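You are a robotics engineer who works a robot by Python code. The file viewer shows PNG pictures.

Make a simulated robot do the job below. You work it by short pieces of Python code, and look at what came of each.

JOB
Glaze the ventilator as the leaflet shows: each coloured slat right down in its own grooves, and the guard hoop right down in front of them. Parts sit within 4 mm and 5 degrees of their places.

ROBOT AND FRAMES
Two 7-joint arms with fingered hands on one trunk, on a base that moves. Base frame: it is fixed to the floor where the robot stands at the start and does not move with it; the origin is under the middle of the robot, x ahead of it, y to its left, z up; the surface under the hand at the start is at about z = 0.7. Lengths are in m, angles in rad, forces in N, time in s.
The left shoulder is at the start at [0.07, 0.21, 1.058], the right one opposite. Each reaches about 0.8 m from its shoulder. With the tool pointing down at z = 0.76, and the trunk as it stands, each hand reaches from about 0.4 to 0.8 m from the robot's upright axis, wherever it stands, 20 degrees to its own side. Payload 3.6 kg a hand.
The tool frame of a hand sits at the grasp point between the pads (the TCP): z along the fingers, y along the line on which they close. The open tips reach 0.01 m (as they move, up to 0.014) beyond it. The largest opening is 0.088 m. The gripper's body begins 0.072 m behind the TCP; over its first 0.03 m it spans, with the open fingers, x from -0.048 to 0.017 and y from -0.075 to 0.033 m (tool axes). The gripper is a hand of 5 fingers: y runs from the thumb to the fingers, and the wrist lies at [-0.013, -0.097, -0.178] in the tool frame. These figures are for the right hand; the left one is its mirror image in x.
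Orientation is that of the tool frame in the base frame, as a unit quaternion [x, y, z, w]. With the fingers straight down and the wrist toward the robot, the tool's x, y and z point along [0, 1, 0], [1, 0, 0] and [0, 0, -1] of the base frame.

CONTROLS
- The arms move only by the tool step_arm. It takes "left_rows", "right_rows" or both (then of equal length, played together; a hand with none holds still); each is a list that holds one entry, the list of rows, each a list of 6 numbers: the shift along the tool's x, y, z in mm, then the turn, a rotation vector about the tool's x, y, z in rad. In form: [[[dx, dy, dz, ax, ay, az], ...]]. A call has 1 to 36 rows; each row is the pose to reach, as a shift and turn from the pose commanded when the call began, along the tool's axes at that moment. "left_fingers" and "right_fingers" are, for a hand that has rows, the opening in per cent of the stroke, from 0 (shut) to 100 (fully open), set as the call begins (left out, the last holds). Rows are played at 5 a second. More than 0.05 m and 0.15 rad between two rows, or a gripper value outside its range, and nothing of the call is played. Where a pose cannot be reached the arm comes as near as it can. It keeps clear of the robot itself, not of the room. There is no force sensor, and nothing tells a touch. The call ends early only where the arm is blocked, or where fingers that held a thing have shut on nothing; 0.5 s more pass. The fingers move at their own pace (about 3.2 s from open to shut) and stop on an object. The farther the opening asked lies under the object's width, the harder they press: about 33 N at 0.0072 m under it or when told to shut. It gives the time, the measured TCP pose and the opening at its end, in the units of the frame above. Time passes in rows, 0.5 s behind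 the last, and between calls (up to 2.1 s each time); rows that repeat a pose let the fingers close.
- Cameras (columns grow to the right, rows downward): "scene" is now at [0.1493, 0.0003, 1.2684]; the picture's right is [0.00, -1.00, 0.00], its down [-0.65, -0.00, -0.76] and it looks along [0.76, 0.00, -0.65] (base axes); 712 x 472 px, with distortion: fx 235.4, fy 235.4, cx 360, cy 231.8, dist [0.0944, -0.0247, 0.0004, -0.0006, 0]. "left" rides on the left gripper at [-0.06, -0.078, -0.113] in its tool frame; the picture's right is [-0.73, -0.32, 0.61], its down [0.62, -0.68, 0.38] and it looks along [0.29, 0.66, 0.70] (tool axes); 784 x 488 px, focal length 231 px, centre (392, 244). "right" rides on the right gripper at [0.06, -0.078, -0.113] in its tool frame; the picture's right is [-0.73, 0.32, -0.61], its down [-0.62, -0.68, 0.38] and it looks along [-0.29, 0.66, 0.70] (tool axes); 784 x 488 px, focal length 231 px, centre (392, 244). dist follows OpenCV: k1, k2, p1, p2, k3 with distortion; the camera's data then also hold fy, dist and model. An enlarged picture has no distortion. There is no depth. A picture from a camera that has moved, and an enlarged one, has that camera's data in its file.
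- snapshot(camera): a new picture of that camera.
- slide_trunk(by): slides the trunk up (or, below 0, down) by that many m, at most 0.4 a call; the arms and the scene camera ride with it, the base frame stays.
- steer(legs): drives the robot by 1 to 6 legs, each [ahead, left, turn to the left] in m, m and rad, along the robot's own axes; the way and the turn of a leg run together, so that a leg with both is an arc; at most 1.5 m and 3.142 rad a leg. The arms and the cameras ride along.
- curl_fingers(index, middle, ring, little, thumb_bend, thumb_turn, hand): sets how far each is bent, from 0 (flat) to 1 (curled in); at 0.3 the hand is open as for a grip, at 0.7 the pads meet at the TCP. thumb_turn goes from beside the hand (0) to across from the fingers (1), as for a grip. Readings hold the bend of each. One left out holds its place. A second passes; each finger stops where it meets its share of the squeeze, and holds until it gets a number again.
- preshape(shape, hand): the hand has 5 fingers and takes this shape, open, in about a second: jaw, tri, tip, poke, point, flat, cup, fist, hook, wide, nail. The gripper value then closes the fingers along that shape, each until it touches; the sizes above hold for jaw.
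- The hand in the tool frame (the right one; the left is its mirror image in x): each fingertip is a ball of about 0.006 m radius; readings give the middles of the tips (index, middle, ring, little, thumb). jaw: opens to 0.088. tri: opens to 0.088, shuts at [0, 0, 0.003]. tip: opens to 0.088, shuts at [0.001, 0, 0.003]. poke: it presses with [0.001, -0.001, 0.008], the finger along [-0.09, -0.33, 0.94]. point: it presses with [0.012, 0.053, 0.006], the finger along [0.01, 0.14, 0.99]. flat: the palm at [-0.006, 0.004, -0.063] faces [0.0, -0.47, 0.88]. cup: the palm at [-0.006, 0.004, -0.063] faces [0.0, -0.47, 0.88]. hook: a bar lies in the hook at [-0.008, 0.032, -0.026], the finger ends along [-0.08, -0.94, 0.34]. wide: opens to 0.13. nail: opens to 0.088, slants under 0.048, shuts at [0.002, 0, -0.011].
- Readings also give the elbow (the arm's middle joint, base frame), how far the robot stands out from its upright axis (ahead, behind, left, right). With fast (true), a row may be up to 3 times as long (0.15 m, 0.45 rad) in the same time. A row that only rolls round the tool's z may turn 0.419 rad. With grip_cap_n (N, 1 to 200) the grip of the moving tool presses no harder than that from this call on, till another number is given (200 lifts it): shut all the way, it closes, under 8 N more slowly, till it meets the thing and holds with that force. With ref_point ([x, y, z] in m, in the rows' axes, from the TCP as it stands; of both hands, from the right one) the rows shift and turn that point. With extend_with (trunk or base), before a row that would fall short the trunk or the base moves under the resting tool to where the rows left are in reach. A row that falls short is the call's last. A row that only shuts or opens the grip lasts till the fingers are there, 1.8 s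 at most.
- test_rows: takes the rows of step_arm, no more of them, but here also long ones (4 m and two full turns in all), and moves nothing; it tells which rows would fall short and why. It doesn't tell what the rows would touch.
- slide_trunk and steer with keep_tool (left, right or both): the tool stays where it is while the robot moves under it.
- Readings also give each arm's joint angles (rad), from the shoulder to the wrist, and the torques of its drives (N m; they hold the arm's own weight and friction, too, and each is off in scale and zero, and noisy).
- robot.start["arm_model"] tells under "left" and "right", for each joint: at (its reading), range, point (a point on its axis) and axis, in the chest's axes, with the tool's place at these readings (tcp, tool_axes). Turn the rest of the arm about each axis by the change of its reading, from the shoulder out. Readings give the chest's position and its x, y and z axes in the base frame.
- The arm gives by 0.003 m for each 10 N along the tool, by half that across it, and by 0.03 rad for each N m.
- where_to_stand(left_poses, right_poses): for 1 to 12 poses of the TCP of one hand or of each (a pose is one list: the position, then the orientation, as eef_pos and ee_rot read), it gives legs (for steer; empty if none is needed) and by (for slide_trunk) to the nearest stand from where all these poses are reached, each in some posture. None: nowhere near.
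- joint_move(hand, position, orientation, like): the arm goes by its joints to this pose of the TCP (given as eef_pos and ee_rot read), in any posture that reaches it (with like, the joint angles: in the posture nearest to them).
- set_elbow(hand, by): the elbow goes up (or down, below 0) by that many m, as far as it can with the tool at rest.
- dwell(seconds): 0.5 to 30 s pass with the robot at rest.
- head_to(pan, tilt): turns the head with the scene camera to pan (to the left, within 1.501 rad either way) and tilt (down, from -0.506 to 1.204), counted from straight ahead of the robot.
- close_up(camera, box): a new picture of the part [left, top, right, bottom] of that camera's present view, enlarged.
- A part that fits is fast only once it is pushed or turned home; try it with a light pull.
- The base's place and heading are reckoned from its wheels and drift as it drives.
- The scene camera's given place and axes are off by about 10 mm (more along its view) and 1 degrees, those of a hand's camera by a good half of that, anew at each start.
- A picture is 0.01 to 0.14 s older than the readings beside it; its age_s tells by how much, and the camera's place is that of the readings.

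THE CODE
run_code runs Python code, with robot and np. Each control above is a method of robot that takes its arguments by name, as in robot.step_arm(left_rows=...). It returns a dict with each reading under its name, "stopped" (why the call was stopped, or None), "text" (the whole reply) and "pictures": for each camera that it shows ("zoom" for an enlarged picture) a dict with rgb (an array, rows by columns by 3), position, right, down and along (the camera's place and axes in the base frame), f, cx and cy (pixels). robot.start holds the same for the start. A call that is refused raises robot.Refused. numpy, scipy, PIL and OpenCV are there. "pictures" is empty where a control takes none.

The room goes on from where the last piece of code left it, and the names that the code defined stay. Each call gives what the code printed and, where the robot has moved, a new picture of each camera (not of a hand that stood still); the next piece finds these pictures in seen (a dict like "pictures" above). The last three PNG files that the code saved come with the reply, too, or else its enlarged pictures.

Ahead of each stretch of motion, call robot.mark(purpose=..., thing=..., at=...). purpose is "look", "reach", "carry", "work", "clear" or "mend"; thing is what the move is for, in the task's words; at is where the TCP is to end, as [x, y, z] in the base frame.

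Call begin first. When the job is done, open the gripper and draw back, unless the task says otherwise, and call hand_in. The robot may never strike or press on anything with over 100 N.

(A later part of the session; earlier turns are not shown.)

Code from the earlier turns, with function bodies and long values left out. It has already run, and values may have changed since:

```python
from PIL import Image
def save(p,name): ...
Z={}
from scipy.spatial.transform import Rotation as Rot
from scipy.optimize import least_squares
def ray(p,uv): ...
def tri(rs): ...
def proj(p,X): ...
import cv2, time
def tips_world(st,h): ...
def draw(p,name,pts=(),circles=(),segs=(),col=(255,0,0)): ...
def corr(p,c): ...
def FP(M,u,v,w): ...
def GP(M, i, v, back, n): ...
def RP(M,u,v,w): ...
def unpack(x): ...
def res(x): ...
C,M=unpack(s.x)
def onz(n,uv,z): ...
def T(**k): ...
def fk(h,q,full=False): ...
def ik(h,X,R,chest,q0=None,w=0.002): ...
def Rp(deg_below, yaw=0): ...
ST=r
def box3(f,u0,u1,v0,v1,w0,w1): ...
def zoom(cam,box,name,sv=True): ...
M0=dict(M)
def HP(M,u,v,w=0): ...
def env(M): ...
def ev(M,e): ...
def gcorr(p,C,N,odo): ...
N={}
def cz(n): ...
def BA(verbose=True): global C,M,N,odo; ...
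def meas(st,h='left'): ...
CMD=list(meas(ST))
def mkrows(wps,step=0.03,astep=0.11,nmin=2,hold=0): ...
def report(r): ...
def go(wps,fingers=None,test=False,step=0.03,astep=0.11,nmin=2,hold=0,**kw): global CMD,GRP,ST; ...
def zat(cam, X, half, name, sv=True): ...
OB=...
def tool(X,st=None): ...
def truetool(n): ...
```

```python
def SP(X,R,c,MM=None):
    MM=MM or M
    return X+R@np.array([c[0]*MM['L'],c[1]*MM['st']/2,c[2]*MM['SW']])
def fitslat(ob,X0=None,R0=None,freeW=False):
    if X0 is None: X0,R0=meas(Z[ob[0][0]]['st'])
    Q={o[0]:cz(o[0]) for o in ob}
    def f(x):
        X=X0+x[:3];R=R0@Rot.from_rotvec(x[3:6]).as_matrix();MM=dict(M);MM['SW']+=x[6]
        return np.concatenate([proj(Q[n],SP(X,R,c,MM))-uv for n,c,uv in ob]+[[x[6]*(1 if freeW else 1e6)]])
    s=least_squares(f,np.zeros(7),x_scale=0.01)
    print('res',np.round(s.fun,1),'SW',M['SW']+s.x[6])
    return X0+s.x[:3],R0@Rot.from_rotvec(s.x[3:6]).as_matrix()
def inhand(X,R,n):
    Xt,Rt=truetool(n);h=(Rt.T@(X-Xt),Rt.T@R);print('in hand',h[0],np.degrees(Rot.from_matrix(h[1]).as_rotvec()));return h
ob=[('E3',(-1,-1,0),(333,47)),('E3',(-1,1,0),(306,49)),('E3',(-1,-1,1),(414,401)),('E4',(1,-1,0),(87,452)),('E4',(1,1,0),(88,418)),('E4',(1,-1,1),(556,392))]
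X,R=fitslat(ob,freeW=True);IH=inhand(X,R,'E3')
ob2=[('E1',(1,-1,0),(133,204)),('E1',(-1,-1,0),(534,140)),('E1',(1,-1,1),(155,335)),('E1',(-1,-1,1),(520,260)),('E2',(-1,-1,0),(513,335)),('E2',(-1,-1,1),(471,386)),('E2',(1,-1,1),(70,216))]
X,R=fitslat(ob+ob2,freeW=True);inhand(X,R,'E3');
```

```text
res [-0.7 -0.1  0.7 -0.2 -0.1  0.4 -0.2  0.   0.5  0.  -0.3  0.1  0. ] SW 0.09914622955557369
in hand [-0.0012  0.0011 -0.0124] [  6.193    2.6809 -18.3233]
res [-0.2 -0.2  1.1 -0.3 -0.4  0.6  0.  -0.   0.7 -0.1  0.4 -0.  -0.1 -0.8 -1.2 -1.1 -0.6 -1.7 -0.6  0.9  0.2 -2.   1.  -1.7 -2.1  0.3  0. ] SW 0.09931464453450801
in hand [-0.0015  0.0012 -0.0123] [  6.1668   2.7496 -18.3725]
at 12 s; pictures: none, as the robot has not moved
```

```python
M['SW']=0.0992
def slatpose(i,lead,v=0,n=0,dang=0):
    # leading edge centre 'lead' m up the groove; dang deg shallower about the leading edge
    Rs=Rp(np.degrees(M['a'])-dang,M['yaw'])
    return GP(M,i,v,lead,n)-Rs[:,2]*M['SW'],Rs
def toolfor(Xs,Rs,ih=None):
    ih=ih or IH
    R=Rs@ih[1].T;return Xs-R@ih[0],R
def toF(Pw):
    Rz=Rot.from_euler('z',M['yaw']).as_matrix();return (np.asarray(Pw)-[M['fx'],M['fy'],M['fz']])@Rz
def bdist(Pl,lo,hi):
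    d=np.maximum(np.array(lo)-Pl,Pl-np.array(hi));return np.linalg.norm(np.maximum(d,0),axis=1)+np.minimum(d.max(1),0)
RACK=True
def clear(Pw,rad=0):
    Pl=toF(Pw);W,D,H,T_,Pu,Wi=[M[k] for k in 'W D H T Pu Wi'.split()]
    o={'top':bdist(Pl,[0,-W,H-T_],[D,W,H]),'bot':bdist(Pl,[0,-W,-.02],[D,W,0]),'pl':bdist(Pl,[Pu,Wi,0],[D,W,H]),'pr':bdist(Pl,[Pu,-W,0],[D,-Wi,H]),
       'wall':0.772-Pw[:,0],'table':bdist(Pw,[.44,-2,0],[1,2,.733]),'leaf':bdist(Pw,[.49,.49,.7],[.66,.9,.93])}
    if RACK: o['rack']=bdist(Pw,[.668,-.174,.7],[.742,.092,.81])
    return {k:float((v-rad).min()) for k,v in o.items()}
HANDP=np.array([[-.005,.006,.003,.006],[.01,.004,.003,.006],[.023,.002,0,.006],[.036,.003,-.01,.006],[0,-.007,.003,.006],[-.008,.015,-.011,.007],[.009,.018,-.009,.007],[.023,.015,-.012,.007],[-.008,.024,-.03,.008],[.009,.029,-.027,.008],[.023,.025,-.03,.008],[.038,.02,-.04,.008],
 [-.008,.022,-.065,.012],[.036,.02,-.07,.012],[-.004,-.022,-.025,.009],[-.004,-.035,-.06,.014],[.013,-.03,-.125,.04],[.013,-.097,-.178,.05],[-.06,-.078,-.113,.025]])
def slatpts(ih):
    g=np.array([[x*M['L'],0,z*M['SW']] for x in np.linspace(-1,1,27) for z in np.linspace(0,1,6)]);return ih[0]+g@ih[1].T
def check(wps,obj=None,**kw):
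    rows=mkrows(wps,**kw);X0,R0=CMD
    for r in rows:
        X=X0+R0@np.array(r[:3])/1000;R=R0@Rot.from_rotvec(r[3:]).as_matrix()
        a=clear(X+HANDP[:,:3]@R.T,HANDP[:,3]);ka=min(a,key=a.get);s=f'{np.round(X,3)} hand {ka} {a[ka]:.3f}'
        if obj is not None:
            b=clear(X+obj@R.T);kb=min(b,key=b.get);s+=f'  obj {kb} {b[kb]:.3f}'
        print(s)
def slerp(R0,R1,t): return R0@Rot.from_rotvec(t*Rot.from_matrix(R0.T@R1).as_rotvec()).as_matrix()
Xp,Rq=toolfor(*slatpose(0,0.105));print(Xp)
wp=[([0.61,-0.025,0.925],slerp(CMD[1],Rq,.25)),([0.525,0.09,0.91],slerp(CMD[1],Rq,.7)),([0.52,0.25,0.895],slerp(CMD[1],Rq,.97)),(Xp,Rq)]
check(wp,slatpts(IH),step=0.028,astep=0.09);go(wp,test=True,step=0.028,astep=0.09);
```

```text
[0.5478 0.3026 0.8773]
[ 0.695 -0.04   0.913] hand wall 0.041  obj rack 0.009
[ 0.671 -0.038  0.918] hand wall 0.066  obj rack 0.015
[ 0.644 -0.034  0.922] hand wall 0.095  obj rack 0.021
[ 0.62  -0.028  0.925] hand rack 0.114  obj rack 0.027
[ 0.599 -0.02   0.925] hand rack 0.124  obj rack 0.038
[ 0.578 -0.004  0.923] hand top 0.114  obj rack 0.052
[0.558 0.018 0.92 ] hand top 0.097  obj rack 0.066
[0.541 0.043 0.916] hand top 0.081  obj pr 0.072
[0.529 0.069 0.913] hand top 0.071  obj pr 0.072
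[0.525 0.094 0.91 ] hand top 0.065  obj pr 0.068
[0.523 0.12  0.907] hand top 0.063  obj pr 0.063
[0.522 0.147 0.905] hand top 0.064  obj pr 0.059
[0.521 0.175 0.903] hand top 0.068  obj pr 0.056
[0.52  0.203 0.901] hand top 0.071  obj pr 0.054
[0.52  0.23  0.898] hand top 0.074  obj pr 0.053
[0.52  0.255 0.894] hand top 0.077  obj pr 0.051
[0.53  0.278 0.887] hand top 0.074  obj pr 0.041
[0.543 0.296 0.88 ] hand top 0.070  obj pr 0.029
[0.548 0.303 0.877] hand top 0.069  obj pl 0.024
19 left hand would fall short: row 8, 9, 10, 11, 12, 13, 14, 15, 16, 17, 18, 19 (row 8: joint 4 at its end (1 is at the shoulder); short by 0.004 m and 0.0 rad; another posture of the arm reaches the last pose; with extend_with the robot looks for a place from which the rows are in reach)
left fingertips at the last pose, as now bent (base frame): [[0.552, 0.296, 0.879], [0.552, 0.313, 0.881], [0.552, 0.325, 0.882], [0.546, 0.336, 0.893], [0.545, 0.303, 0.872]]
at 12 s; pictures: scene
```

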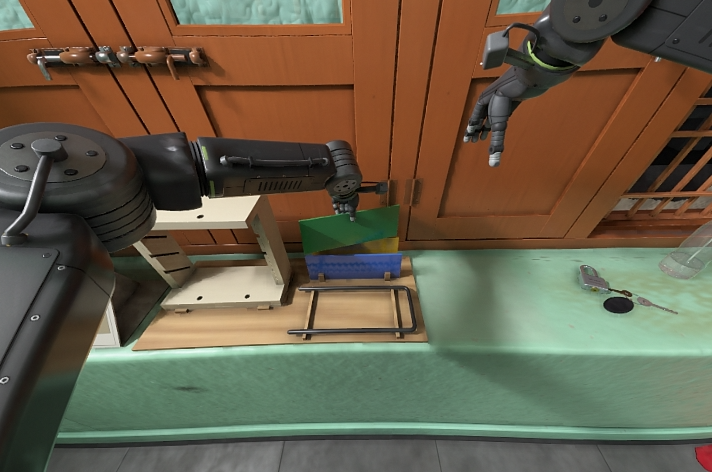

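```python
Xp,Rq=toolfor(*slatpose(0,0.098));print(Xp)
wp=[([0.615,-0.025,0.912],slerp(CMD[1],Rq,.22)),([0.55,0.06,0.86],slerp(CMD[1],Rq,.55)),([0.542,0.19,0.853],slerp(CMD[1],Rq,.85)),(Xp,Rq)]
check(wp,slatpts(IH),step=0.028,astep=0.09);go(wp,test=True,step=0.028,astep=0.09);
```

```text
[0.5532 0.3025 0.8728]
[ 0.695 -0.04   0.911] hand wall 0.041  obj rack 0.007
[ 0.671 -0.038  0.912] hand wall 0.066  obj rack 0.009
[ 0.644 -0.033  0.912] hand wall 0.094  obj rack 0.010
[ 0.621 -0.027  0.912] hand rack 0.102  obj rack 0.014
[ 0.602 -0.018  0.909] hand rack 0.108  obj rack 0.026
[ 0.583 -0.002  0.897] hand rack 0.110  obj rack 0.039
[0.567 0.019 0.88 ] hand top 0.096  obj rack 0.052
[0.555 0.042 0.866] hand top 0.086  obj table 0.051
[0.549 0.064 0.86 ] hand top 0.078  obj bot 0.046
[0.547 0.088 0.857] hand top 0.072  obj bot 0.045
[0.544 0.115 0.855] hand top 0.072  obj bot 0.046
[0.543 0.142 0.854] hand top 0.077  obj pr 0.043
[0.542 0.17  0.853] hand pr 0.080  obj pr 0.038
[0.542 0.197 0.853] hand pr 0.084  obj pr 0.035
[0.543 0.223 0.855] hand top 0.086  obj pr 0.031
[0.546 0.249 0.859] hand top 0.083  obj pr 0.027
[0.549 0.274 0.865] hand top 0.077  obj pr 0.023
[0.552 0.294 0.871] hand top 0.072  obj pr 0.020
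[0.553 0.303 0.873] hand top 0.069  obj pl 0.019
19 every row is in reach
left fingertips at the last pose, as now bent (base frame): [[0.557, 0.296, 0.875], [0.557, 0.313, 0.877], [0.557, 0.325, 0.878], [0.552, 0.336, 0.888], [0.55, 0.303, 0.867]]
at 12 s; pictures: scene
```

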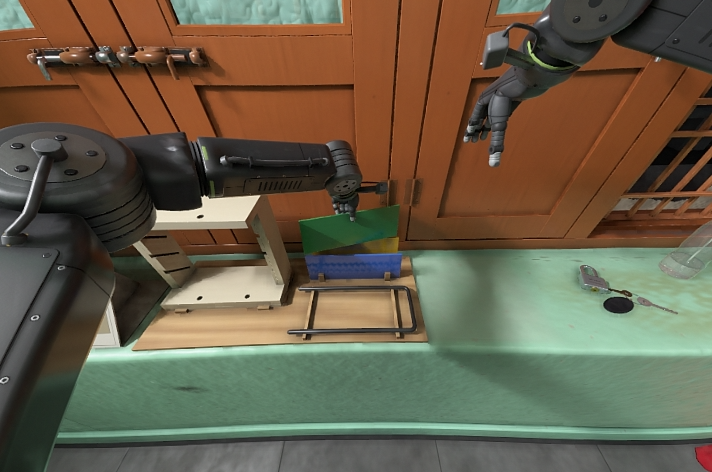

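```python
wp[0]=([0.615,-0.025,0.92],wp[0][1])
go(wp,step=0.028,astep=0.09)
def corner(c): 
    X,R=meas(ST);return SP(X+R@IH[0],R@IH[1],c)
zat('left',corner((1,0,.7)),100,'F1');zat('left',corner((-1,0,.5)),130,'F2');zat('scene',GP(M,0,0,0.1,0),110,'F3');
```

```text
t 17.4 stopped None pos [0.554  0.303  0.8728] err mm [ 0.8  0.5 -0. ] rot err [0.003  0.0017 0.0078]
 q [1.531, 1.724, -2.103, 2.117, -1.456, -0.559, 2.534] elbow [0.1209, 0.4478, 1.0426] chest [0.0737, -0.0686, 1.0569]
 tau [4.85, -0.03, 6.64, 2.05, -0.18, -1.35, -0.03] w 0.0002 bend [0.68, 0.71, 0.72, 0.72, 0.69, 0.99]
 tips [[-0.005, 0.006, 0.0035], [0.0113, 0.0039, 0.0029], [0.0242, -0.0013, 0.0003], [0.0347, 0.0013, -0.0108], [-0.0019, -0.0062, 0.0023]]
at 17 s; pictures: scene, left, F1.png, F2.png, F3.png
```

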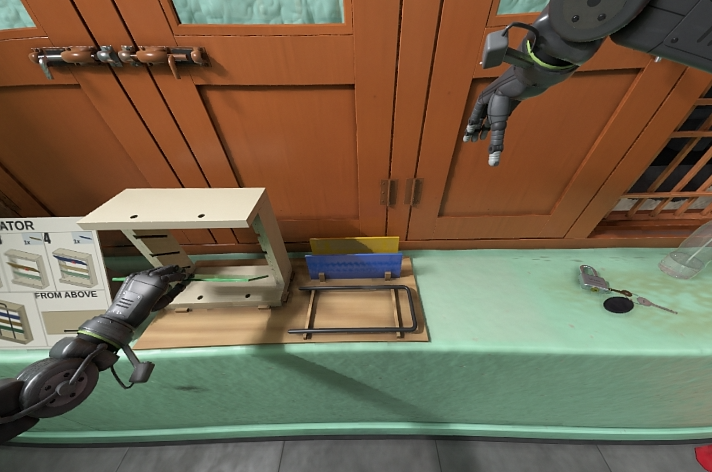

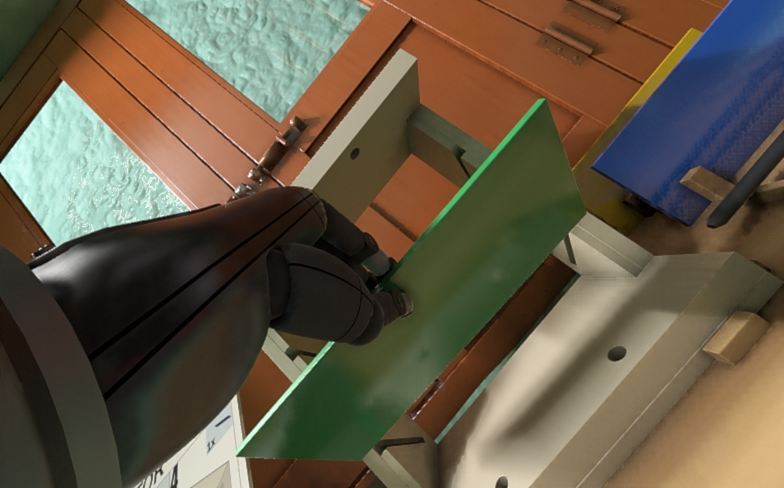

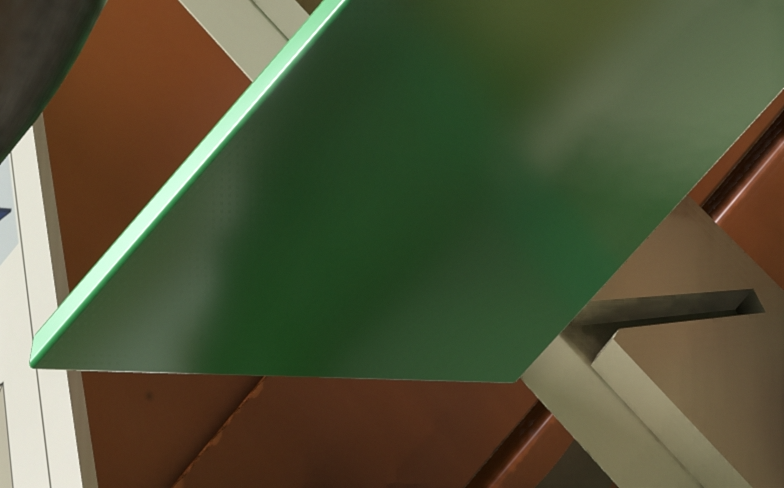

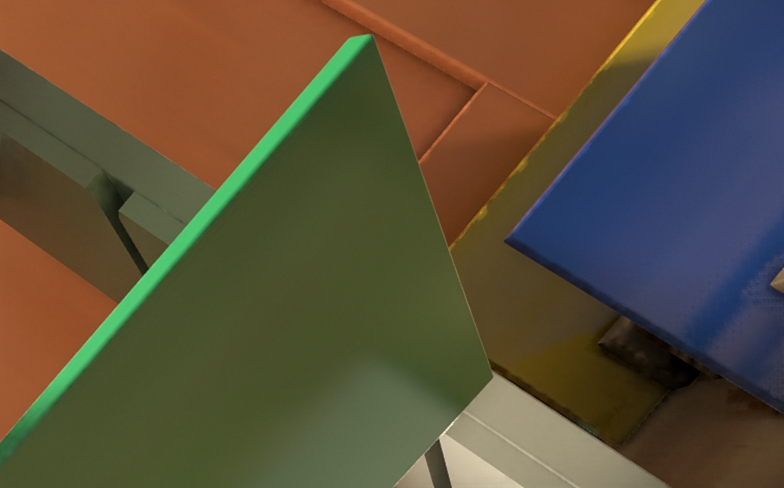

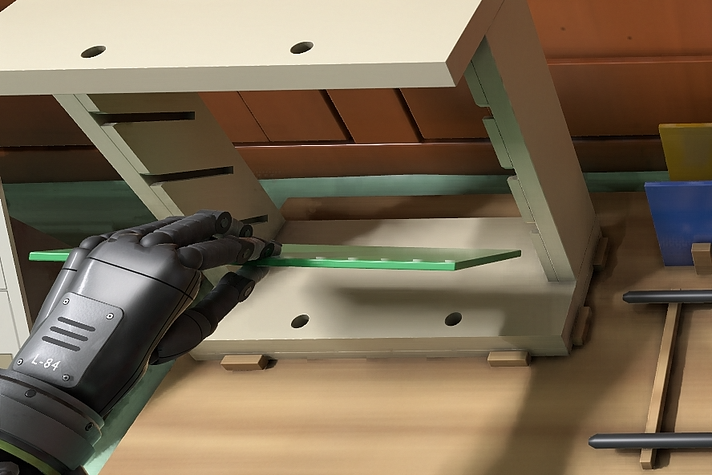

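```python
zoom('left',[530,205,784,370],'F4');zoom('left',[320,40,520,170],'F5');zoom('left',[340,390,500,488],'F6');
```

```text
at 17 s; pictures: F4.png, F5.png, F6.png
```

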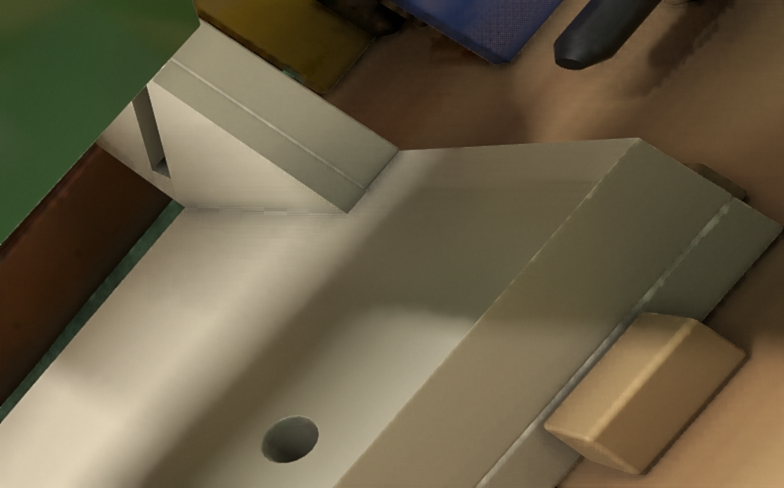

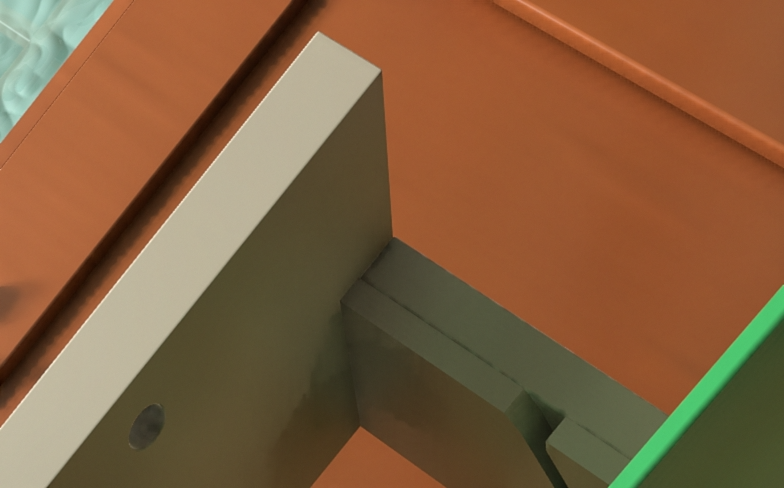

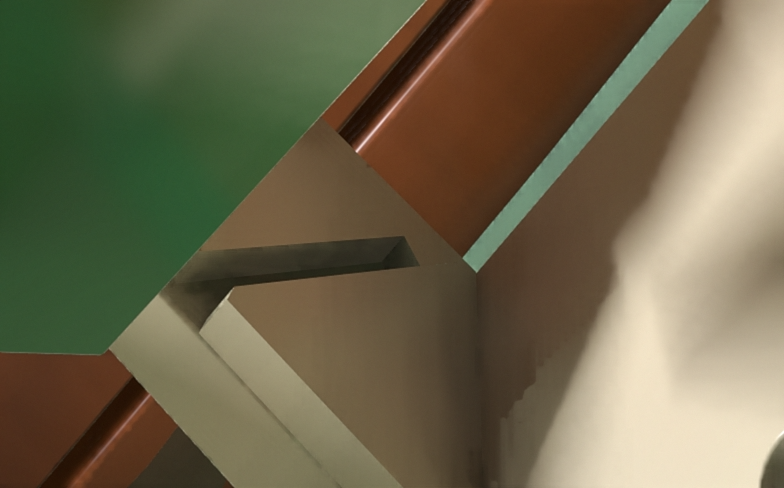

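```python
OB+=[('F4','F(Pu,-Wi,0)',(347,213)),('F4','F(Pu,-Wg,0)',(367,189)),('F4','F(Pu,-W,0)',(399,150)),('F4','F(D,-Wi,0)',(184,208)),('F4','F(0,-W,0)',(638,138)),('F4','F(Hu,-Hv,0)',(290,439)),('F4','G(0,-Wi,0,-gw/2)',(171,178)),('F4','G(0,-Wi,0,gw/2)',(152,168)),
('F5','F(0,-W,H)',(319,31)),('F5','F(0,-W,H-T)',(382,70)),('F5','F(Pu,-W,H-T)',(394,236)),('F5','F(Pu,-Wi,H-T)',(341,301)),('F5','F(D,-Wi,H-T)',(360,426)),('F5','F(Hu,-Hv,H-T)',(146,426)),('F5','F(Pu,-Wi,mu+2*pitch)',(504,413)),('F5','F(Pu,-Wi,ml+2*pitch)',(546,441)),
('F6','F(D,Wi,0)',(476,273)),('F6','G(0,Wi,0,gw/2)',(404,236)),('F6','G(0,Wi,0,-gw/2)',(419,266)),('F6','F(Pu,Wg,ml)',(199,332)),('F6','F(Pu,Wi,ml)',(227,296)),
('F3','F(Hu,Hv,H)',(93,51.5)),('F3','F(Hu,-Hv,H)',(301.5,47.5)),('F3','F(Hu,Hv,0)',(300,321.5)),('F3','F(Hu,-Hv,0)',(453,319)),('F3','F(0,-W,H-T)',(456,86)),('F3','F(Pu,-Wi,0)',(548,281))]
M0['SW']=0.0992;fixed={'hL'}
BA()
M['SW']=0.0992*M['L']/0.1311
def toG(i,Pw):
    p=toF(Pw)-[M['ue'],0,M['we']+i*M['pitch']];a=M['a']
    return np.array([p[1],-p[0]*np.cos(a)+p[2]*np.sin(a),p[0]*np.sin(a)+p[2]*np.cos(a)])
def slatrep(i,X,R):
    for c in ((1,0,1),(-1,0,1),(1,0,0),(-1,0,0)):
        g=toG(i,SP(X,R,c));g[0]-=c[0]*M['L'];print(c,'dv, back, n (mm)',np.round(g*1000,1))
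ob=[('F2',(-1,-1,0),(372,33)),('F2',(-1,1,0),(348,38)),('F2',(-1,-1,1),(493,374)),('F1',(1,-1,0),(29,368)),('F1',(1,1,0),(33,337)),('F1',(1,-1,1),(517,383))]
X,R=fitslat(ob,freeW=True);IH=inhand(X,R,'F1');slatrep(0,X,R)
ob2=[('F3',(-1,1,0),(455,262)),('F3',(-1,-1,0),(456,270)),('F3',(-1,1,1),(521,250)),('F3',(-1,-1,1),(522,256)),('F3',(1,1,0),(29,252)),('F3',(1,-1,0),(29,260))]
X2,R2=fitslat(ob+ob2,freeW=True);slatrep(0,X2,R2)
Xt,Rt=truetool('F1');print(Xt-CMD[0],Rot.from_matrix(Rt@CMD[1].T).as_rotvec())
```

```text
{'scene': array([-0.0046, -0.0046,  0.0029, -0.0033, -0.0091,  0.0263]), 'left': array([-0.002 , -0.0025,  0.0117,  0.0017,  0.0066, -0.0145]), 'right': array([-0.0024,  0.001 , -0.0033,  0.0019,  0.0078, -0.0082])} [0.001  0.0007 0.0008 0.0011 0.0015 0.0012 0.0005 0.0005 0.0009 0.0015 0.0012 0.0011 0.0007 0.0009 0.0013 0.003  0.0021 0.002 ]
103.71370787781791 [ 0.0001 -0.0012 -0.0006]
{(0, 'left'): array([-0.6, -0.3, -0. ,  2. , -0.3, -0.9]), (0, 'right'): array([-0.3,  0.3, -0.7, -0.3,  0. , -0.2]), (0, 'scene'): array([ 0.1, -0.3, -0.1,  0.3,  0. , -0.1]), (1, 'left'): array([ 0.6,  0.5, -0.6, -0.8,  0.3, -0.3]), (1, 'right'): array([-0.8, -1.1,  0.2,  0.6, -0.2,  0.1]), (1, 'scene'): array([-0. ,  0.1,  0. , -0.1,  0. ,  0.2]), (2, 'left'): array([ 0.5, -0.6, -0.1, -0.3,  0.3,  0.6]), (2, 'scene'): array([-0. , -0. ,  0.1,  0. ,  0. ,  0.1]), (6, 'left'): array([ 0. ,  0.5,  0.2, -0.1, -0. ,  0.3]), (6, 'scene'): array([ 0. ,  0.1,  0. , -0.1,  0.1, -0. ])}
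fx 0.5869±0.0009; fy 0.3001±0.0008; fz 0.7369±0.0010; yaw -0.0114±0.0017; W 0.1475±0.0003; Wg 0.1333±0.0003; Wi 0.1251±0.0003; D 0.1198±0.0004; Pu 0.0502±0.0002; H 0.2618±0.0006; T 0.0176±0.0002; Hu 0.0157±0.0002; Hv 0.0599±0.0002; a 0.6971±0.0041; ue 0.1064±0.0004; we 0.0186±0.0002; pitch 0.0579±0.0001; gw 0.0062±0.0002; mu 0.0722±0.0003; ml 0.0593±0.0002; cl 0.0659±0.0004; rx 0.7044±0.0009; ry -0.0413±0.0005; rz 0.8099±0.0009; ryaw -0.0116±0.0017; L 0.1308±0.0003; SW 0.0973±0.0009; sp 0.0339±0.0001; st 0.0044±0.0001; lean -0.0008±0.0005; hx 0.5656±0.0009; hy 0.1149±0.0007; hz 0.7282±0.0013; hyaw -0.0124±0.0047
('g4', 'F(Pu,-Wi,mu+2*pitch)', (215, 127)) [-2.113  -1.9304]
('c', 'R(-sp-st/2,L,0)', (66, 155)) [-0.7953  2.0311]
('h', 'R(-sp-st/2,-L,0)', (602, 64)) [ 0.7885 -2.1825]
('h', 'R(-st/2,L,0)', (184, 343)) [-0.7075  2.995 ]
('h', 'R(sp-st/2,-L,0)', (501, 39)) [ 0.576  -2.0009]
('f', 'HP(-Hv,0)', (70, 158)) [ 1.0352 -2.8662]
('i', 'HP(-Hv,0)', (192, 444)) [0.0818 3.0947]
('A4', 'HP(-Hv,0)', (604, 457)) [0.8738 2.6844]
res [-0.5 -0.2  0.5 -1.6 -0.8  1.9 -0.1  1.1  1.4 -1.1 -1.1  0.5  0. ] SW 0.0992887298638787
in hand [-0.002   0.0033 -0.0137] [ 12.4752   0.9272 -16.2727]
(1, 0, 1) dv, back, n (mm) [ 0.7 96.8 -5. ]
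(-1, 0, 1) dv, back, n (mm) [  0.8  98.  -14.3]
(1, 0, 0) dv, back, n (mm) [  0.7 195.2   6.2]
(-1, 0, 0) dv, back, n (mm) [  0.9 196.3  -3.1]
res [-0.4 -0.2  0.6 -1.6 -0.8  1.9 -0.1  0.8  1.4 -1.4 -0.9  0.6  0.2  0.2 -1.3 -0.4 -0.  -0.5 -1.4 -0.4  0.6  1.3 -0.3  0.6  0. ] SW 0.09932211313444722
(1, 0, 1) dv, back, n (mm) [ 0.6 96.9 -5. ]
(-1, 0, 1) dv, back, n (mm) [  0.8  97.9 -14.2]
(1, 0, 0) dv, back, n (mm) [  0.6 195.2   6.2]
(-1, 0, 0) dv, back, n (mm) [  0.8 196.3  -3. ]
[ 0.0011  0.0009 -0.0003] [0.0033 0.0018 0.008 ]
at 17 s; pictures: none, as the robot has not moved
```

```python
def aim(Xd,Rd,Xc,Rc):
    D=Rd@Rc.T;return Xd+D@(CMD[0]-Xc),D@CMD[1]
from scipy.ndimage import map_coordinates, gaussian_filter
def mosaic(cam,box,nx,ny,name):
    l,t,r_,b=box;w=(r_-l)/nx;h=(b-t)/ny;ts=[]
    for j in range(ny):
        for i in range(nx):
            ts.append(zoom(cam,[max(0,l+i*w-2),max(0,t+j*h-2),min(r_,l+(i+1)*w+2),min(b,t+(j+1)*h+2)],'_t',False))
    f=np.median([p['f'] for p in ts])
    xs=[((0-p['cx'])/p['f'],(p['rgb'].shape[1]-p['cx'])/p['f']) for p in ts];ys=[((0-p['cy'])/p['f'],(p['rgb'].shape[0]-p['cy'])/p['f']) for p in ts]
    cx,cy=-np.min(xs)*f,-np.min(ys)*f;Wd,Ht=int(np.max(xs)*f+cx),int(np.max(ys)*f+cy)
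    im=np.zeros((Ht,Wd,3),np.uint8)
    for p in ts:
        s=f/p['f'];A=np.array([[s,0,cx-0.5-s*(p['cx']-0.5)],[0,s,cy-0.5-s*(p['cy']-0.5)]])
        a=cv2.warpAffine(np.ascontiguousarray(p['rgb']).astype(np.uint8),A,(Wd,Ht));m=cv2.warpAffine(np.full(p['rgb'].shape[:2],255,np.uint8),A,(Wd,Ht))>254
        im[m]=a[m]
    q=dict(ts[0]);q.update(rgb=im,f=f,cx=cx,cy=cy);q['sm']=cv2.GaussianBlur(np.sqrt(im.astype(np.float32))*16,(0,0),1.0);Z[name]=q;return q
HANDPOLY=np.array([[0,235],[120,215],[225,195],[295,178],[330,190],[385,238],[402,272],[422,295],[420,325],[385,335],[365,355],[280,345],[265,400],[170,475],[130,488],[0,488]],np.float32)
def hits(o,Pl,lo,hi):
    d=Pl-o;d[np.abs(d)<1e-9]=1e-9;t0=(np.array(lo)+3e-4-o)/d;t1=(np.array(hi)-3e-4-o)/d
    a=np.minimum(t0,t1).max(1);b=np.maximum(t0,t1).min(1);return (a<b)&(a<1)&(b>0)
def fboxes():
    W,D,H,T_,Pu,Wi=[M[k] for k in 'W D H T Pu Wi'.split()]
    return [([0,-W,H-T_],[D,W,H]),([0,-W,-.02],[D,W,0]),([Pu,Wi,-.001],[D,W,H]),([Pu,-W,-.001],[D,-Wi,H])]
PLACED=[]
def visible(q,Pw,slats):
    ok=np.ones(len(Pw),bool);o=q['position']
    for lo,hi in fboxes(): ok&=~hits(toF(o),toF(Pw),lo,hi)
    for X,R,m in slats: ok&=~hits(R.T@(o-X),(Pw-X)@R,[-M['L']-m,-M['st']/2-m,-m],[M['L']+m,M['st']/2+m,M['SW']+m])
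    u=proj(q,Pw);Ht,Wd=q['rgb'].shape[:2];ok&=(u[:,0]>15)&(u[:,1]>15)&(u[:,0]<Wd-15)&(u[:,1]<Ht-15)&((Pw-o)@q['along']>0.02)
    if q['cam']=='left':
        u0=(u-[q['cx'],q['cy']])/q['f']*231.1+[392,244]
        ok&=np.array([cv2.pointPolygonTest(HANDPOLY,(float(a),float(b)),False)<0 for a,b in u0])
    return ok
def samples(segs,ds=0.003):
    P_=[];D_=[]
    for A,B in segs:
        A=np.array(A);B=np.array(B);l=np.linalg.norm(B-A);n=max(3,int(l/ds))
        for t in np.linspace(0.002/l,1-0.002/l,n): P_.append(A+t*(B-A));D_.append((B-A)/l)
    return np.array(P_),np.array(D_)
def search(q,Pw,Dw,rad):
    u=proj(q,Pw);t=proj(q,Pw+1e-4*Dw)-u;t/=np.linalg.norm(t,axis=1)[:,None];nn=np.stack([-t[:,1],t[:,0]],1)
    s=np.arange(-rad-1,rad+1.01,0.25);pr=0
    for k in (-2,0,2):
        g=u[:,None]+s[None,:,None]*nn[:,None]+k*t[:,None]-0.5
        pr=pr+np.stack([map_coordinates(q['sm'][...,c],[g[...,1],g[...,0]],order=1,mode='nearest') for c in range(3)],-1)/3
    gr=np.linalg.norm(pr[:,8:]-pr[:,:-8],axis=2);ss=s[4:-4];j=(gr*np.exp(-0.5*(ss/rad)**2)).argmax(1)
    ok=(gr[np.arange(len(j)),j]>5)&(j>0)&(j<len(ss)-1)
    return u+ss[j][:,None]*nn,nn,ok
def fsegs():
    E=env(M);S=[]
    for a,b in [('F(0,-W,H)','F(0,W,H)'),('F(0,-W,H-T)','F(0,W,H-T)'),('F(0,-W,0)','F(0,W,0)'),('F(D,-Wi,0)','F(D,Wi,0)'),('F(D,-Wi,H-T)','F(D,Wi,H-T)'),('F(D,-W,H)','F(D,W,H)')]: S.append((eval(a,E),eval(b,E)))
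    for s in (1,-1):
        E['s']=s
        for a,b in [('F(0,s*W,H)','F(0,s*W,H-T)'),('F(0,s*W,H)','F(D,s*W,H)'),('F(0,s*W,H-T)','F(Pu,s*W,H-T)'),('F(0,s*W,0)','F(Pu,s*W,0)'),('F(Pu,s*W,0)','F(Pu,s*W,H-T)'),('F(D,s*Wi,0)','F(D,s*Wi,H-T)'),('F(Pu,s*Wi,0)','F(Pu,s*Wi,ml)'),('F(Pu,s*Wi,mu)','F(Pu,s*Wi,ml+pitch)'),('F(Pu,s*Wi,mu+pitch)','F(Pu,s*Wi,ml+2*pitch)'),('F(Pu,s*Wi,mu+2*pitch)','F(Pu,s*Wi,H-T)')]: S.append((eval(a,E),eval(b,E)))
    return S
def locate(name,slats=(),rads=(10,5,3)):
    p=Z[name];key=(p['grp'],p['cam']);Pw,Dw=samples(fsegs());sl=[(X,R,0.002) for X,R in list(slats)+PLACED]
    for rad in rads:
        q=cz(name);v=visible(q,Pw,sl);e,nn,ok=search(q,Pw[v],Dw[v],rad);Pv=Pw[v][ok];e=e[ok];nn=nn[ok]
        f=lambda x:np.concatenate([((proj(corr(p,C[p['cam']]+x),Pv)-e)*nn).sum(1)/0.7,x/0.002])
        s=least_squares(f,N.get(key,np.zeros(6)),loss='cauchy',x_scale=0.001);N[key]=s.x
    print('frame',name,len(Pv),'med',np.median(np.abs(s.fun))*0.7,'N',np.round(s.x*1000,1))
SE=[((-1,1,0),(1,1,0)),((-1,-1,1),(1,-1,1)),((1,-1,0),(1,-1,1)),((-1,-1,0),(-1,-1,1))]
def trackslat(name,X,R,rads=(25,12,6,3)):
    q=cz(name);Pl,Dl=samples([(SP(np.zeros(3),np.eye(3),a),SP(np.zeros(3),np.eye(3),b)) for a,b in SE])
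    for rad in rads:
        Pw=X+Pl@R.T;v=visible(q,Pw,[(a,b,0.002) for a,b in PLACED]);e,nn,ok=search(q,Pw[v],Dl[v]@R.T,rad);Pv=Pl[v][ok];e=e[ok];nn=nn[ok]
        f=lambda x:np.concatenate([((proj(q,X+x[:3]+Pv@(R@Rot.from_rotvec(x[3:]).as_matrix()).T)-e)*nn).sum(1)/max(0.7,rad/6),x/0.05])
        s=least_squares(f,np.zeros(6),loss='cauchy',x_scale=0.001);X=X+s.x[:3];R=R@Rot.from_rotvec(s.x[3:]).as_matrix()
    print('slat',len(Pv),'of',v.sum(),'med',np.median(np.abs(s.fun))*0.7);return X,R
def ssegs(X,R): return box3(lambda *c:SP(X,R,c),-1,1,-1,1,0,1)
def crops(name,centers,segs,half,out,scale=1,circles=()):
    q=cz(name);ims=[]
    for c in centers:
        u=proj(q,c);A=np.array([[scale,0,half-scale*u[0]],[0,scale,half-scale*u[1]]]);p=dict(q)
        p['rgb']=cv2.warpAffine(np.ascontiguousarray(q['rgb']),A,(2*half,2*half),flags=cv2.INTER_CUBIC);p['f']=q['f']*scale;p['cx']=half+scale*(q['cx']-0.5-u[0]);p['cy']=half+scale*(q['cy']-0.5-u[1])
        im=p['rgb'].copy()
        for A_,B_ in segs:
            if min((A_-p['position'])@p['along'],(B_-p['position'])@p['along'])>0.01: cv2.polylines(im,[(proj(p,np.array([A_,B_]))*16).astype(np.int32)],False,(255,0,0),1,cv2.LINE_AA,4)
        ims.append(cv2.addWeighted(im,0.55,p['rgb'],0.45,0))
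    Image.fromarray(np.hstack(ims)).save(out+'.png')
def look(i,name,held=True):
    global IH,SX,SR
    mosaic('left',[130,0,784,488],3,3,name)
    def cur():
        Xt,Rt=truetool(name);return Xt+Rt@IH[0],Rt@IH[1]
    X,R=trackslat(name,*cur());IH=inhand(X,R,name)
    locate(name,[cur()]);SX,SR=trackslat(name,*cur(),rads=(4,3));IH=inhand(SX,SR,name);slatrep(i,SX,SR)
    b=min(0.1,max(0.075,toG(i,SP(SX,SR,(0,0,1)))[1]))
    crops(name,[GP(M,i,M['L'],b,0),GP(M,i,-M['L'],b,0)],ssegs(SX,SR)+fsegs(),200,name)
go([aim(*slatpose(0,0.083,dang=0.5,n=0.0008),X2,R2)],step=0.008,astep=0.04)
look(0,'G1')
```

```text
t 19.3 stopped None pos [0.5626 0.3008 0.8648] err mm [-1.1 -0.9  0.9] rot err [-0.0015  0.0009 -0.0013]
 q [1.487, 1.621, -2.176, 2.044, -1.503, -0.813, 2.564] elbow [0.1511, 0.4475, 1.0402] chest [0.0738, -0.0686, 1.0569]
 tau [5.48, 0.58, 6.19, 1.38, -0.35, -1.39, 0.04] w 0.0002 bend [0.68, 0.71, 0.72, 0.72, 0.69, 0.99]
 tips [[-0.005, 0.006, 0.0035], [0.0113, 0.0039, 0.0029], [0.0242, -0.0013, 0.0003], [0.0347, 0.0013, -0.0108], [-0.0019, -0.0062, 0.0023]]
slat 216 of 216 med 0.42256839618394937
in hand [-0.0002  0.0022 -0.0136] [ 12.8454   1.0466 -15.8362]
frame G1 458 med 0.292577993877541 N [-0.3 -0.2  0.9 -1.4  1.   2.7]
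slat 216 of 216 med 0.46387405353557515
in hand [-0.0001  0.0022 -0.0136] [ 12.8457   1.0379 -15.8275]
(1, 0, 1) dv, back, n (mm) [ 0.1 84.2  1.7]
(-1, 0, 1) dv, back, n (mm) [ 0.2 85.3 -1.5]
(1, 0, 0) dv, back, n (mm) [  0.6 183.2   1.4]
(-1, 0, 0) dv, back, n (mm) [  0.6 184.3  -1.8]
at 19 s; pictures: scene, left, G1.png
```

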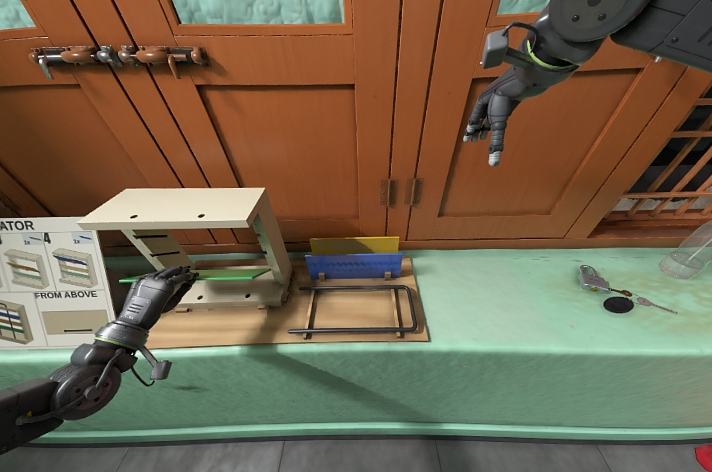

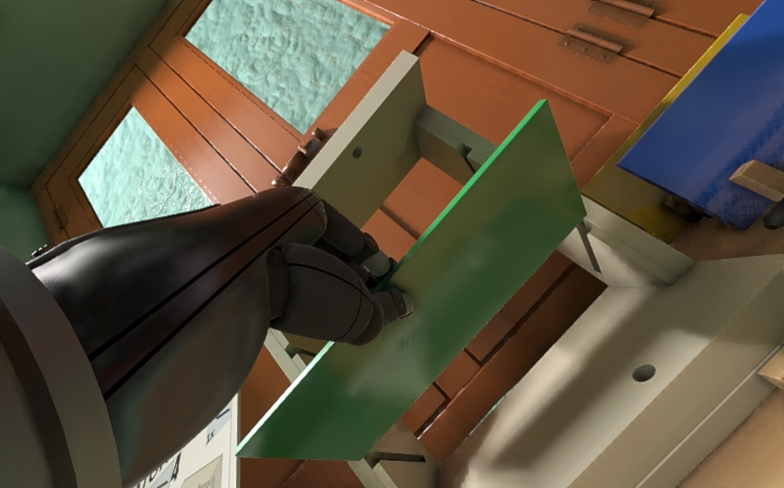

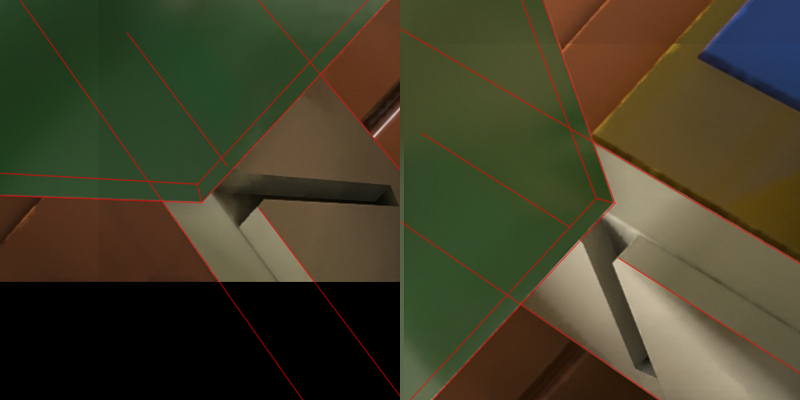

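```python
SD=dict(r=0.0008,L=M['L'],SW=0.0995,st=0.0045)
def sil(q,X,R,sd):
    # silhouette sample points of a rounded box
    r=sd['r'];h=np.array([sd['L'],sd['st']/2,sd['SW']/2]);c0=np.array([0,0,sd['SW']/2]);o=R.T@(q['position']-X)-c0
    P_=[];D_=[];S_=[]
    for ax,n in ((0,80),(2,32),(1,2)):
        a,b=[k for k in range(3) if k!=ax]
        for sa in (1,-1):
            for sb in (1,-1):
                p=np.zeros((n,3));p[:,ax]=np.linspace(-1,1,n)*(h[ax]-0.002);p[:,a]=sa*(h[a]-r);p[:,b]=sb*(h[b]-r)
                d=np.zeros(3);d[ax]=1;out=np.zeros(3);out[a]=sa;out[b]=sb
                nn=np.cross(p-o,d);nn/=np.linalg.norm(nn,axis=1)[:,None];nn*=np.sign(nn@out)[:,None]
                P_.append(p+r*nn+c0);D_.append(np.tile(d,(n,1)));S_.append(np.full(n,(sa*o[a]>h[a])!=(sb*o[b]>h[b])))
    return X+np.vstack(P_)@R.T,np.vstack(D_)@R.T,np.concatenate(S_)
def handvis(q,Pw):
    if q['cam']=='left': return np.ones(len(Pw),bool)
    X,R=meas(q['st']);Hh=X+HANDP[:,:3]@R.T;d=Pw-q['position'];d/=np.linalg.norm(d,axis=1)[:,None]
    dist=np.linalg.norm(np.cross((Hh-q['position'])[None],d[:,None]),axis=2)-HANDP[:,3]
    return dist.min(1)>0.014
def trackslat(names,X,R,rads=(25,12,6,3),free=()):
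    if isinstance(names,str): names=[names]
    Q=[cz(n) for n in names];sd=dict(SD)
    for rad in rads:
        D=[]
        for q in Q:
            Pw,Dw,v=sil(q,X,R,sd);v&=visible(q,Pw,[(a,b,0.002) for a,b in PLACED])&handvis(q,Pw);idx=np.where(v)[0]
            if len(idx)==0: continue
            e,nn,ok=search(q,Pw[idx],Dw[idx],rad);D.append((q,idx[ok],e[ok],nn[ok]))
        def up(x):
            s2=dict(sd)
            for k,d in zip(free,x[6:]): s2[k]+=d
            return X+x[:3],R@Rot.from_rotvec(x[3:6]).as_matrix(),s2
        def f(x):
            a=up(x);return np.concatenate([((proj(q,sil(q,*a)[0][idx])-e)*nn).sum(1)/max(0.7,rad/6) for q,idx,e,nn in D]+[x/0.05])
        s=least_squares(f,np.zeros(6+len(free)),loss='cauchy',x_scale=0.001);X,R,sd=up(s.x)
    print('slat',[len(d[1]) for d in D],'med',round(np.median(np.abs(s.fun))*0.7,2),sd if free else '');return X,R
mosaic('scene',[70,175,310,325],2,2,'G2');locate('G2',[(SX,SR)])
X,R=trackslat('G1',SX,SR,rads=(4,3),free=('SW',));slatrep(0,X,R)
X,R=trackslat(['G1','G2'],SX,SR,rads=(4,3,2),free=('SW','st','r','L'));slatrep(0,X,R);inhand(X,R,'G1')
crops('G2',[SP(X,R,(1,0,0)),SP(X,R,(-1,0,0.6))],ssegs(X,R)+fsegs(),220,'G2',scale=2.5)
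```

```text
frame G2 856 med 0.2504373313677419 N [ 0.5 -1.1  0.6 -1.1 -1.1 -0.5]
slat [208] med 0.22 {'r': 0.0008, 'L': np.float64(0.13083171076581682), 'SW': np.float64(0.10009615609217096), 'st': 0.0045}
(1, 0, 1) dv, back, n (mm) [-0.1 85.   1.4]
(-1, 0, 1) dv, back, n (mm) [-0.  85.9 -1.5]
(1, 0, 0) dv, back, n (mm) [  0.3 184.    0.8]
(-1, 0, 0) dv, back, n (mm) [  0.3 184.9  -2.1]
slat [207, 114] med 0.23 {'r': np.float64(0.0010086509816731905), 'L': np.float64(0.13142553903693927), 'SW': np.float64(0.10055924790295323), 'st': np.float64(0.004943540004256982)}
(1, 0, 1) dv, back, n (mm) [-0.2 84.7  1.8]
(-1, 0, 1) dv, back, n (mm) [-0.2 85.2 -0.5]
(1, 0, 0) dv, back, n (mm) [ -0.  183.7   1.2]
(-1, 0, 0) dv, back, n (mm) [  0.  184.2  -1.1]
in hand [-0.0006  0.0026 -0.0137] [ 12.6531   1.2165 -15.9999]
at 19 s; pictures: G2.png
```

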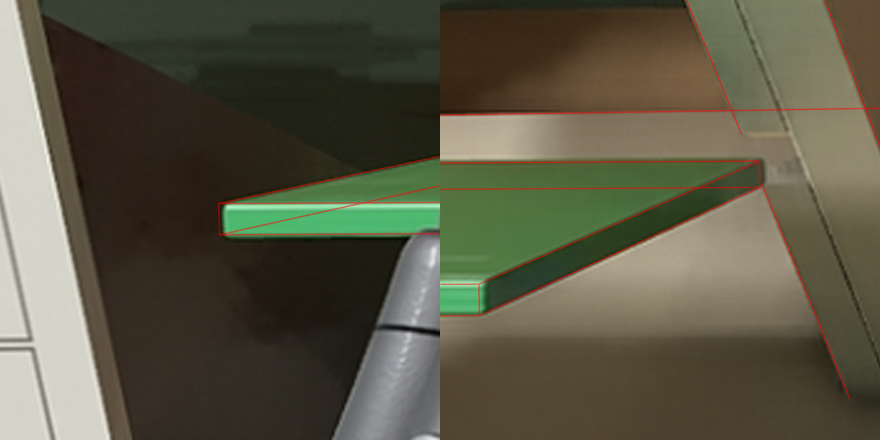

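```python
SD.update(r=0.001,L=0.1313,SW=0.1004,st=0.005);M['SW']=0.1003;M['L']=0.1312;M['st']=0.005
def look(i,name,show=True):
    global IH,SX,SR
    mosaic('left',[130,0,784,488],3,3,name);mosaic('scene',[70,150,310,325],2,2,name+'s')
    def cur():
        Xt,Rt=truetool(name);return Xt+Rt@IH[0],Rt@IH[1]
    X,R=trackslat(name,*cur());IH=inhand(X,R,name)
    locate(name,[cur()]);locate(name+'s',[cur()]);SX,SR=trackslat([name,name+'s'],*cur(),rads=(4,3,2));IH=inhand(SX,SR,name);slatrep(i,SX,SR)
    b=min(0.1,max(0.075,toG(i,SP(SX,SR,(0,0,1)))[1]))
    if show: crops(name,[GP(M,i,M['L'],b,0),GP(M,i,-M['L'],b,0)],ssegs(SX,SR)+fsegs(),200,name)
SX,SR=X,R;slatrep(0,SX,SR)
go([aim(*slatpose(0,l,n=0.0003),SX,SR) for l in (0.078,0.052)],step=0.005,astep=0.01)
look(0,'H1')
```

```text
(1, 0, 1) dv, back, n (mm) [-0.2 83.4  1.8]
(-1, 0, 1) dv, back, n (mm) [-0.2 83.9 -0.5]
(1, 0, 0) dv, back, n (mm) [ -0.  183.7   1.2]
(-1, 0, 0) dv, back, n (mm) [  0.  184.2  -1.1]
t 21.4 stopped None pos [0.5871 0.3008 0.8461] err mm [-0.9 -0.7  2.4] rot err [ 0.0021 -0.0013  0.0039]
 q [1.454, 1.501, -2.187, 1.941, -1.457, -0.883, 2.573] elbow [0.1863, 0.442, 1.0346] chest [0.074, -0.0686, 1.0569]
 tau [6.7, 1.04, 6.21, 1.05, -0.29, -1.42, 0.03] w 0.0002 bend [0.68, 0.71, 0.72, 0.72, 0.69, 0.99]
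 tips [[-0.005, 0.006, 0.0035], [0.0113, 0.0039, 0.0029], [0.0234, 0.0008, 0.001], [0.0347, 0.0013, -0.0108], [-0.0019, -0.0062, 0.0023]]
slat [191] med 0.25 
in hand [-0.0005  0.0021 -0.0129] [ 12.6113   0.4411 -15.6883]
frame H1 489 med 0.24905148176482494 N [-0.1  0.5 -0.3 -0.   0.1  3. ]
frame H1s 848 med 0.24777976284364914 N [ 0.4 -1.   0.5 -1.1 -0.9 -0.3]
slat [192, 104] med 0.25 
in hand [-0.0013  0.0026 -0.0126] [ 12.8082   0.6823 -15.9496]
(1, 0, 1) dv, back, n (mm) [-0.5 51.8  0.5]
(-1, 0, 1) dv, back, n (mm) [-0.5 52.4 -0. ]
(1, 0, 0) dv, back, n (mm) [ -0.3 152.1   0.5]
(-1, 0, 0) dv, back, n (mm) [ -0.3 152.7   0. ]
at 21 s; pictures: scene, left, H1.png
```

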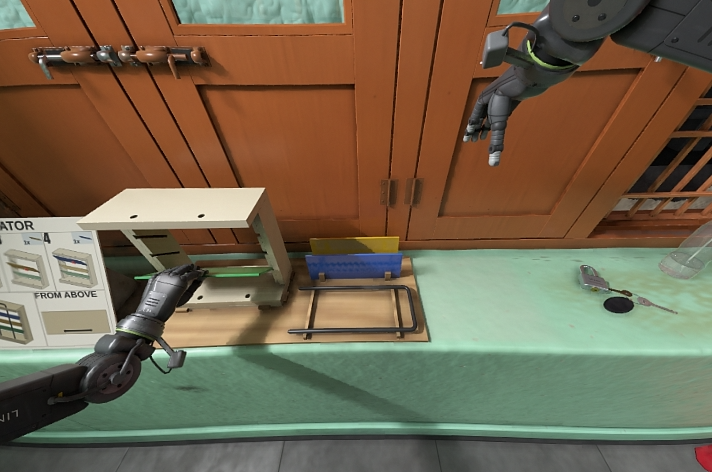

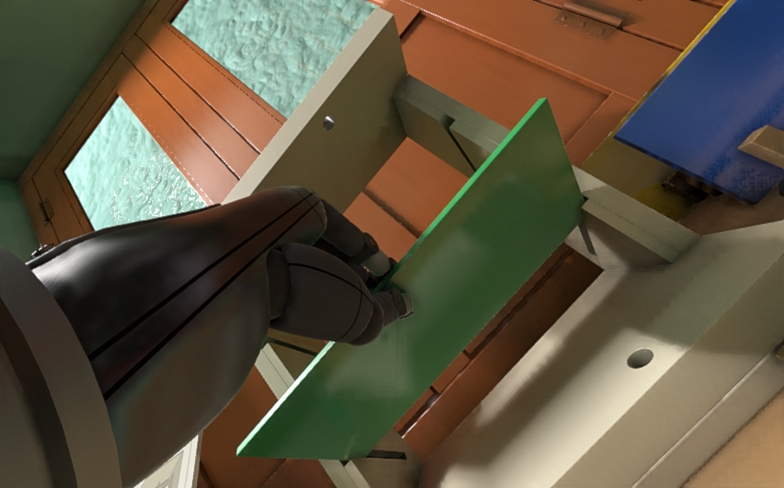

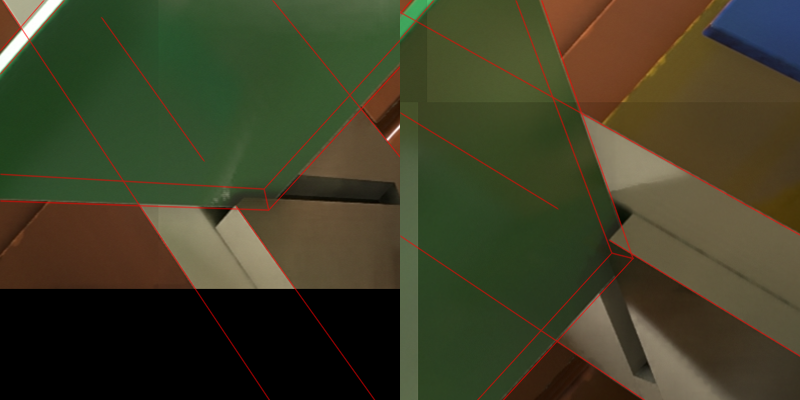

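```python
w=aim(*slatpose(0,-0.001,n=0.0),SX,SR)
robot.mark(purpose='carry',thing='green slat',at=[float(v) for v in w[0]])
go([w],step=0.007,astep=0.01)
look(0,'I1')
```

```text
t 23.7 stopped None pos [0.6266 0.3011 0.811 ] err mm [-2.  -0.2  1.6] rot err [ 0.0013 -0.0006 -0.0029]
 q [1.374, 1.312, -2.18, 1.738, -1.419, -0.97, 2.637] elbow [0.2364, 0.4296, 1.0219] chest [0.0752, -0.0694, 1.0574]
 tau [8.93, 1.74, 6.37, 0.61, -0.19, -1.27, -0.03] w 0.0002 bend [0.68, 0.71, 0.72, 0.72, 0.69, 0.99]
 tips [[-0.005, 0.006, 0.0035], [0.0113, 0.0039, 0.0029], [0.0236, -0.0007, 0.0008], [0.0347, 0.0013, -0.0108], [-0.0019, -0.0062, 0.0023]]
slat [158] med 0.24 
in hand [-0.0008  0.0023 -0.0118] [ 12.5625   0.6436 -15.6715]
frame I1 481 med 0.27561855015393166 N [-0.5 -0.9 -0.6 -1.8 -2.5  3.1]
frame I1s 810 med 0.24735865160119588 N [ 0.3 -1.   0.3 -1.2 -0.5 -0.4]
slat [158, 85] med 0.26 
in hand [-0.0017  0.0028 -0.0115] [ 12.8264   0.9221 -15.9762]
(1, 0, 1) dv, back, n (mm) [-0.4 -0.5 -0.5]
(-1, 0, 1) dv, back, n (mm) [-0.4 -0.5 -0.5]
(1, 0, 0) dv, back, n (mm) [-0.4 99.8 -0.5]
(-1, 0, 0) dv, back, n (mm) [-0.4 99.8 -0.6]
at 24 s; pictures: scene, left, I1.png
```

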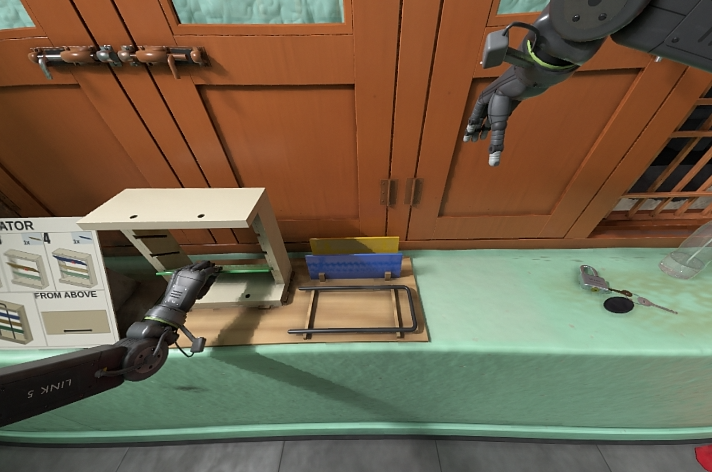

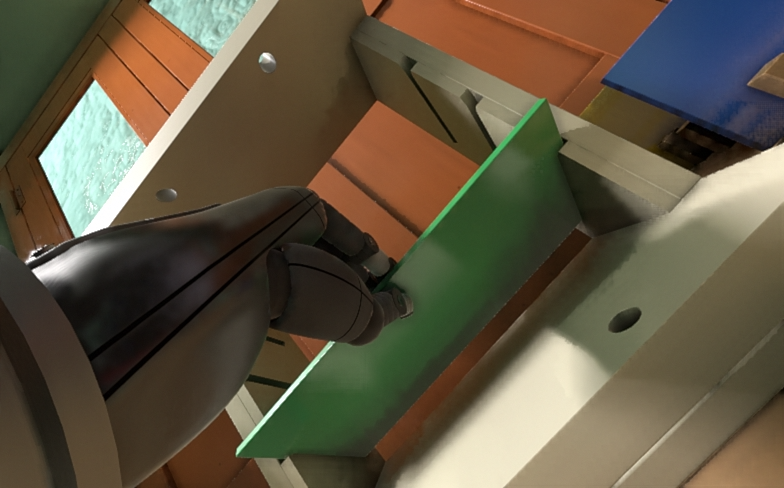

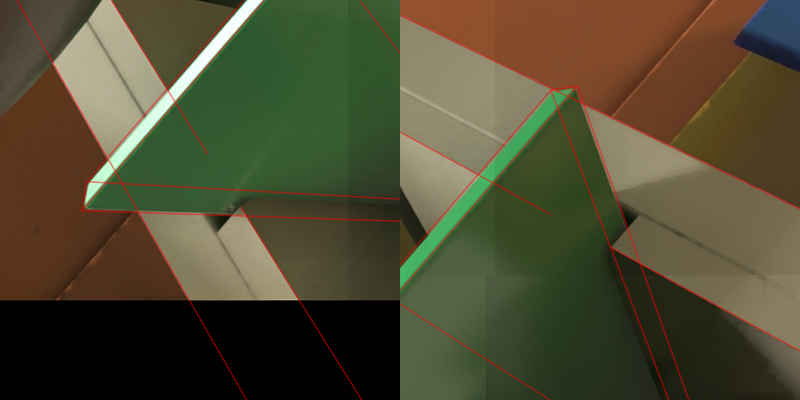

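```python
PLACED.append((SX,SR))
Xt,Rt=truetool('I1')
zat('scene',Xt+Rt@[0.01,0.005,-0.03],36,'J1');
```

```text
at 24 s; pictures: J1.png
```

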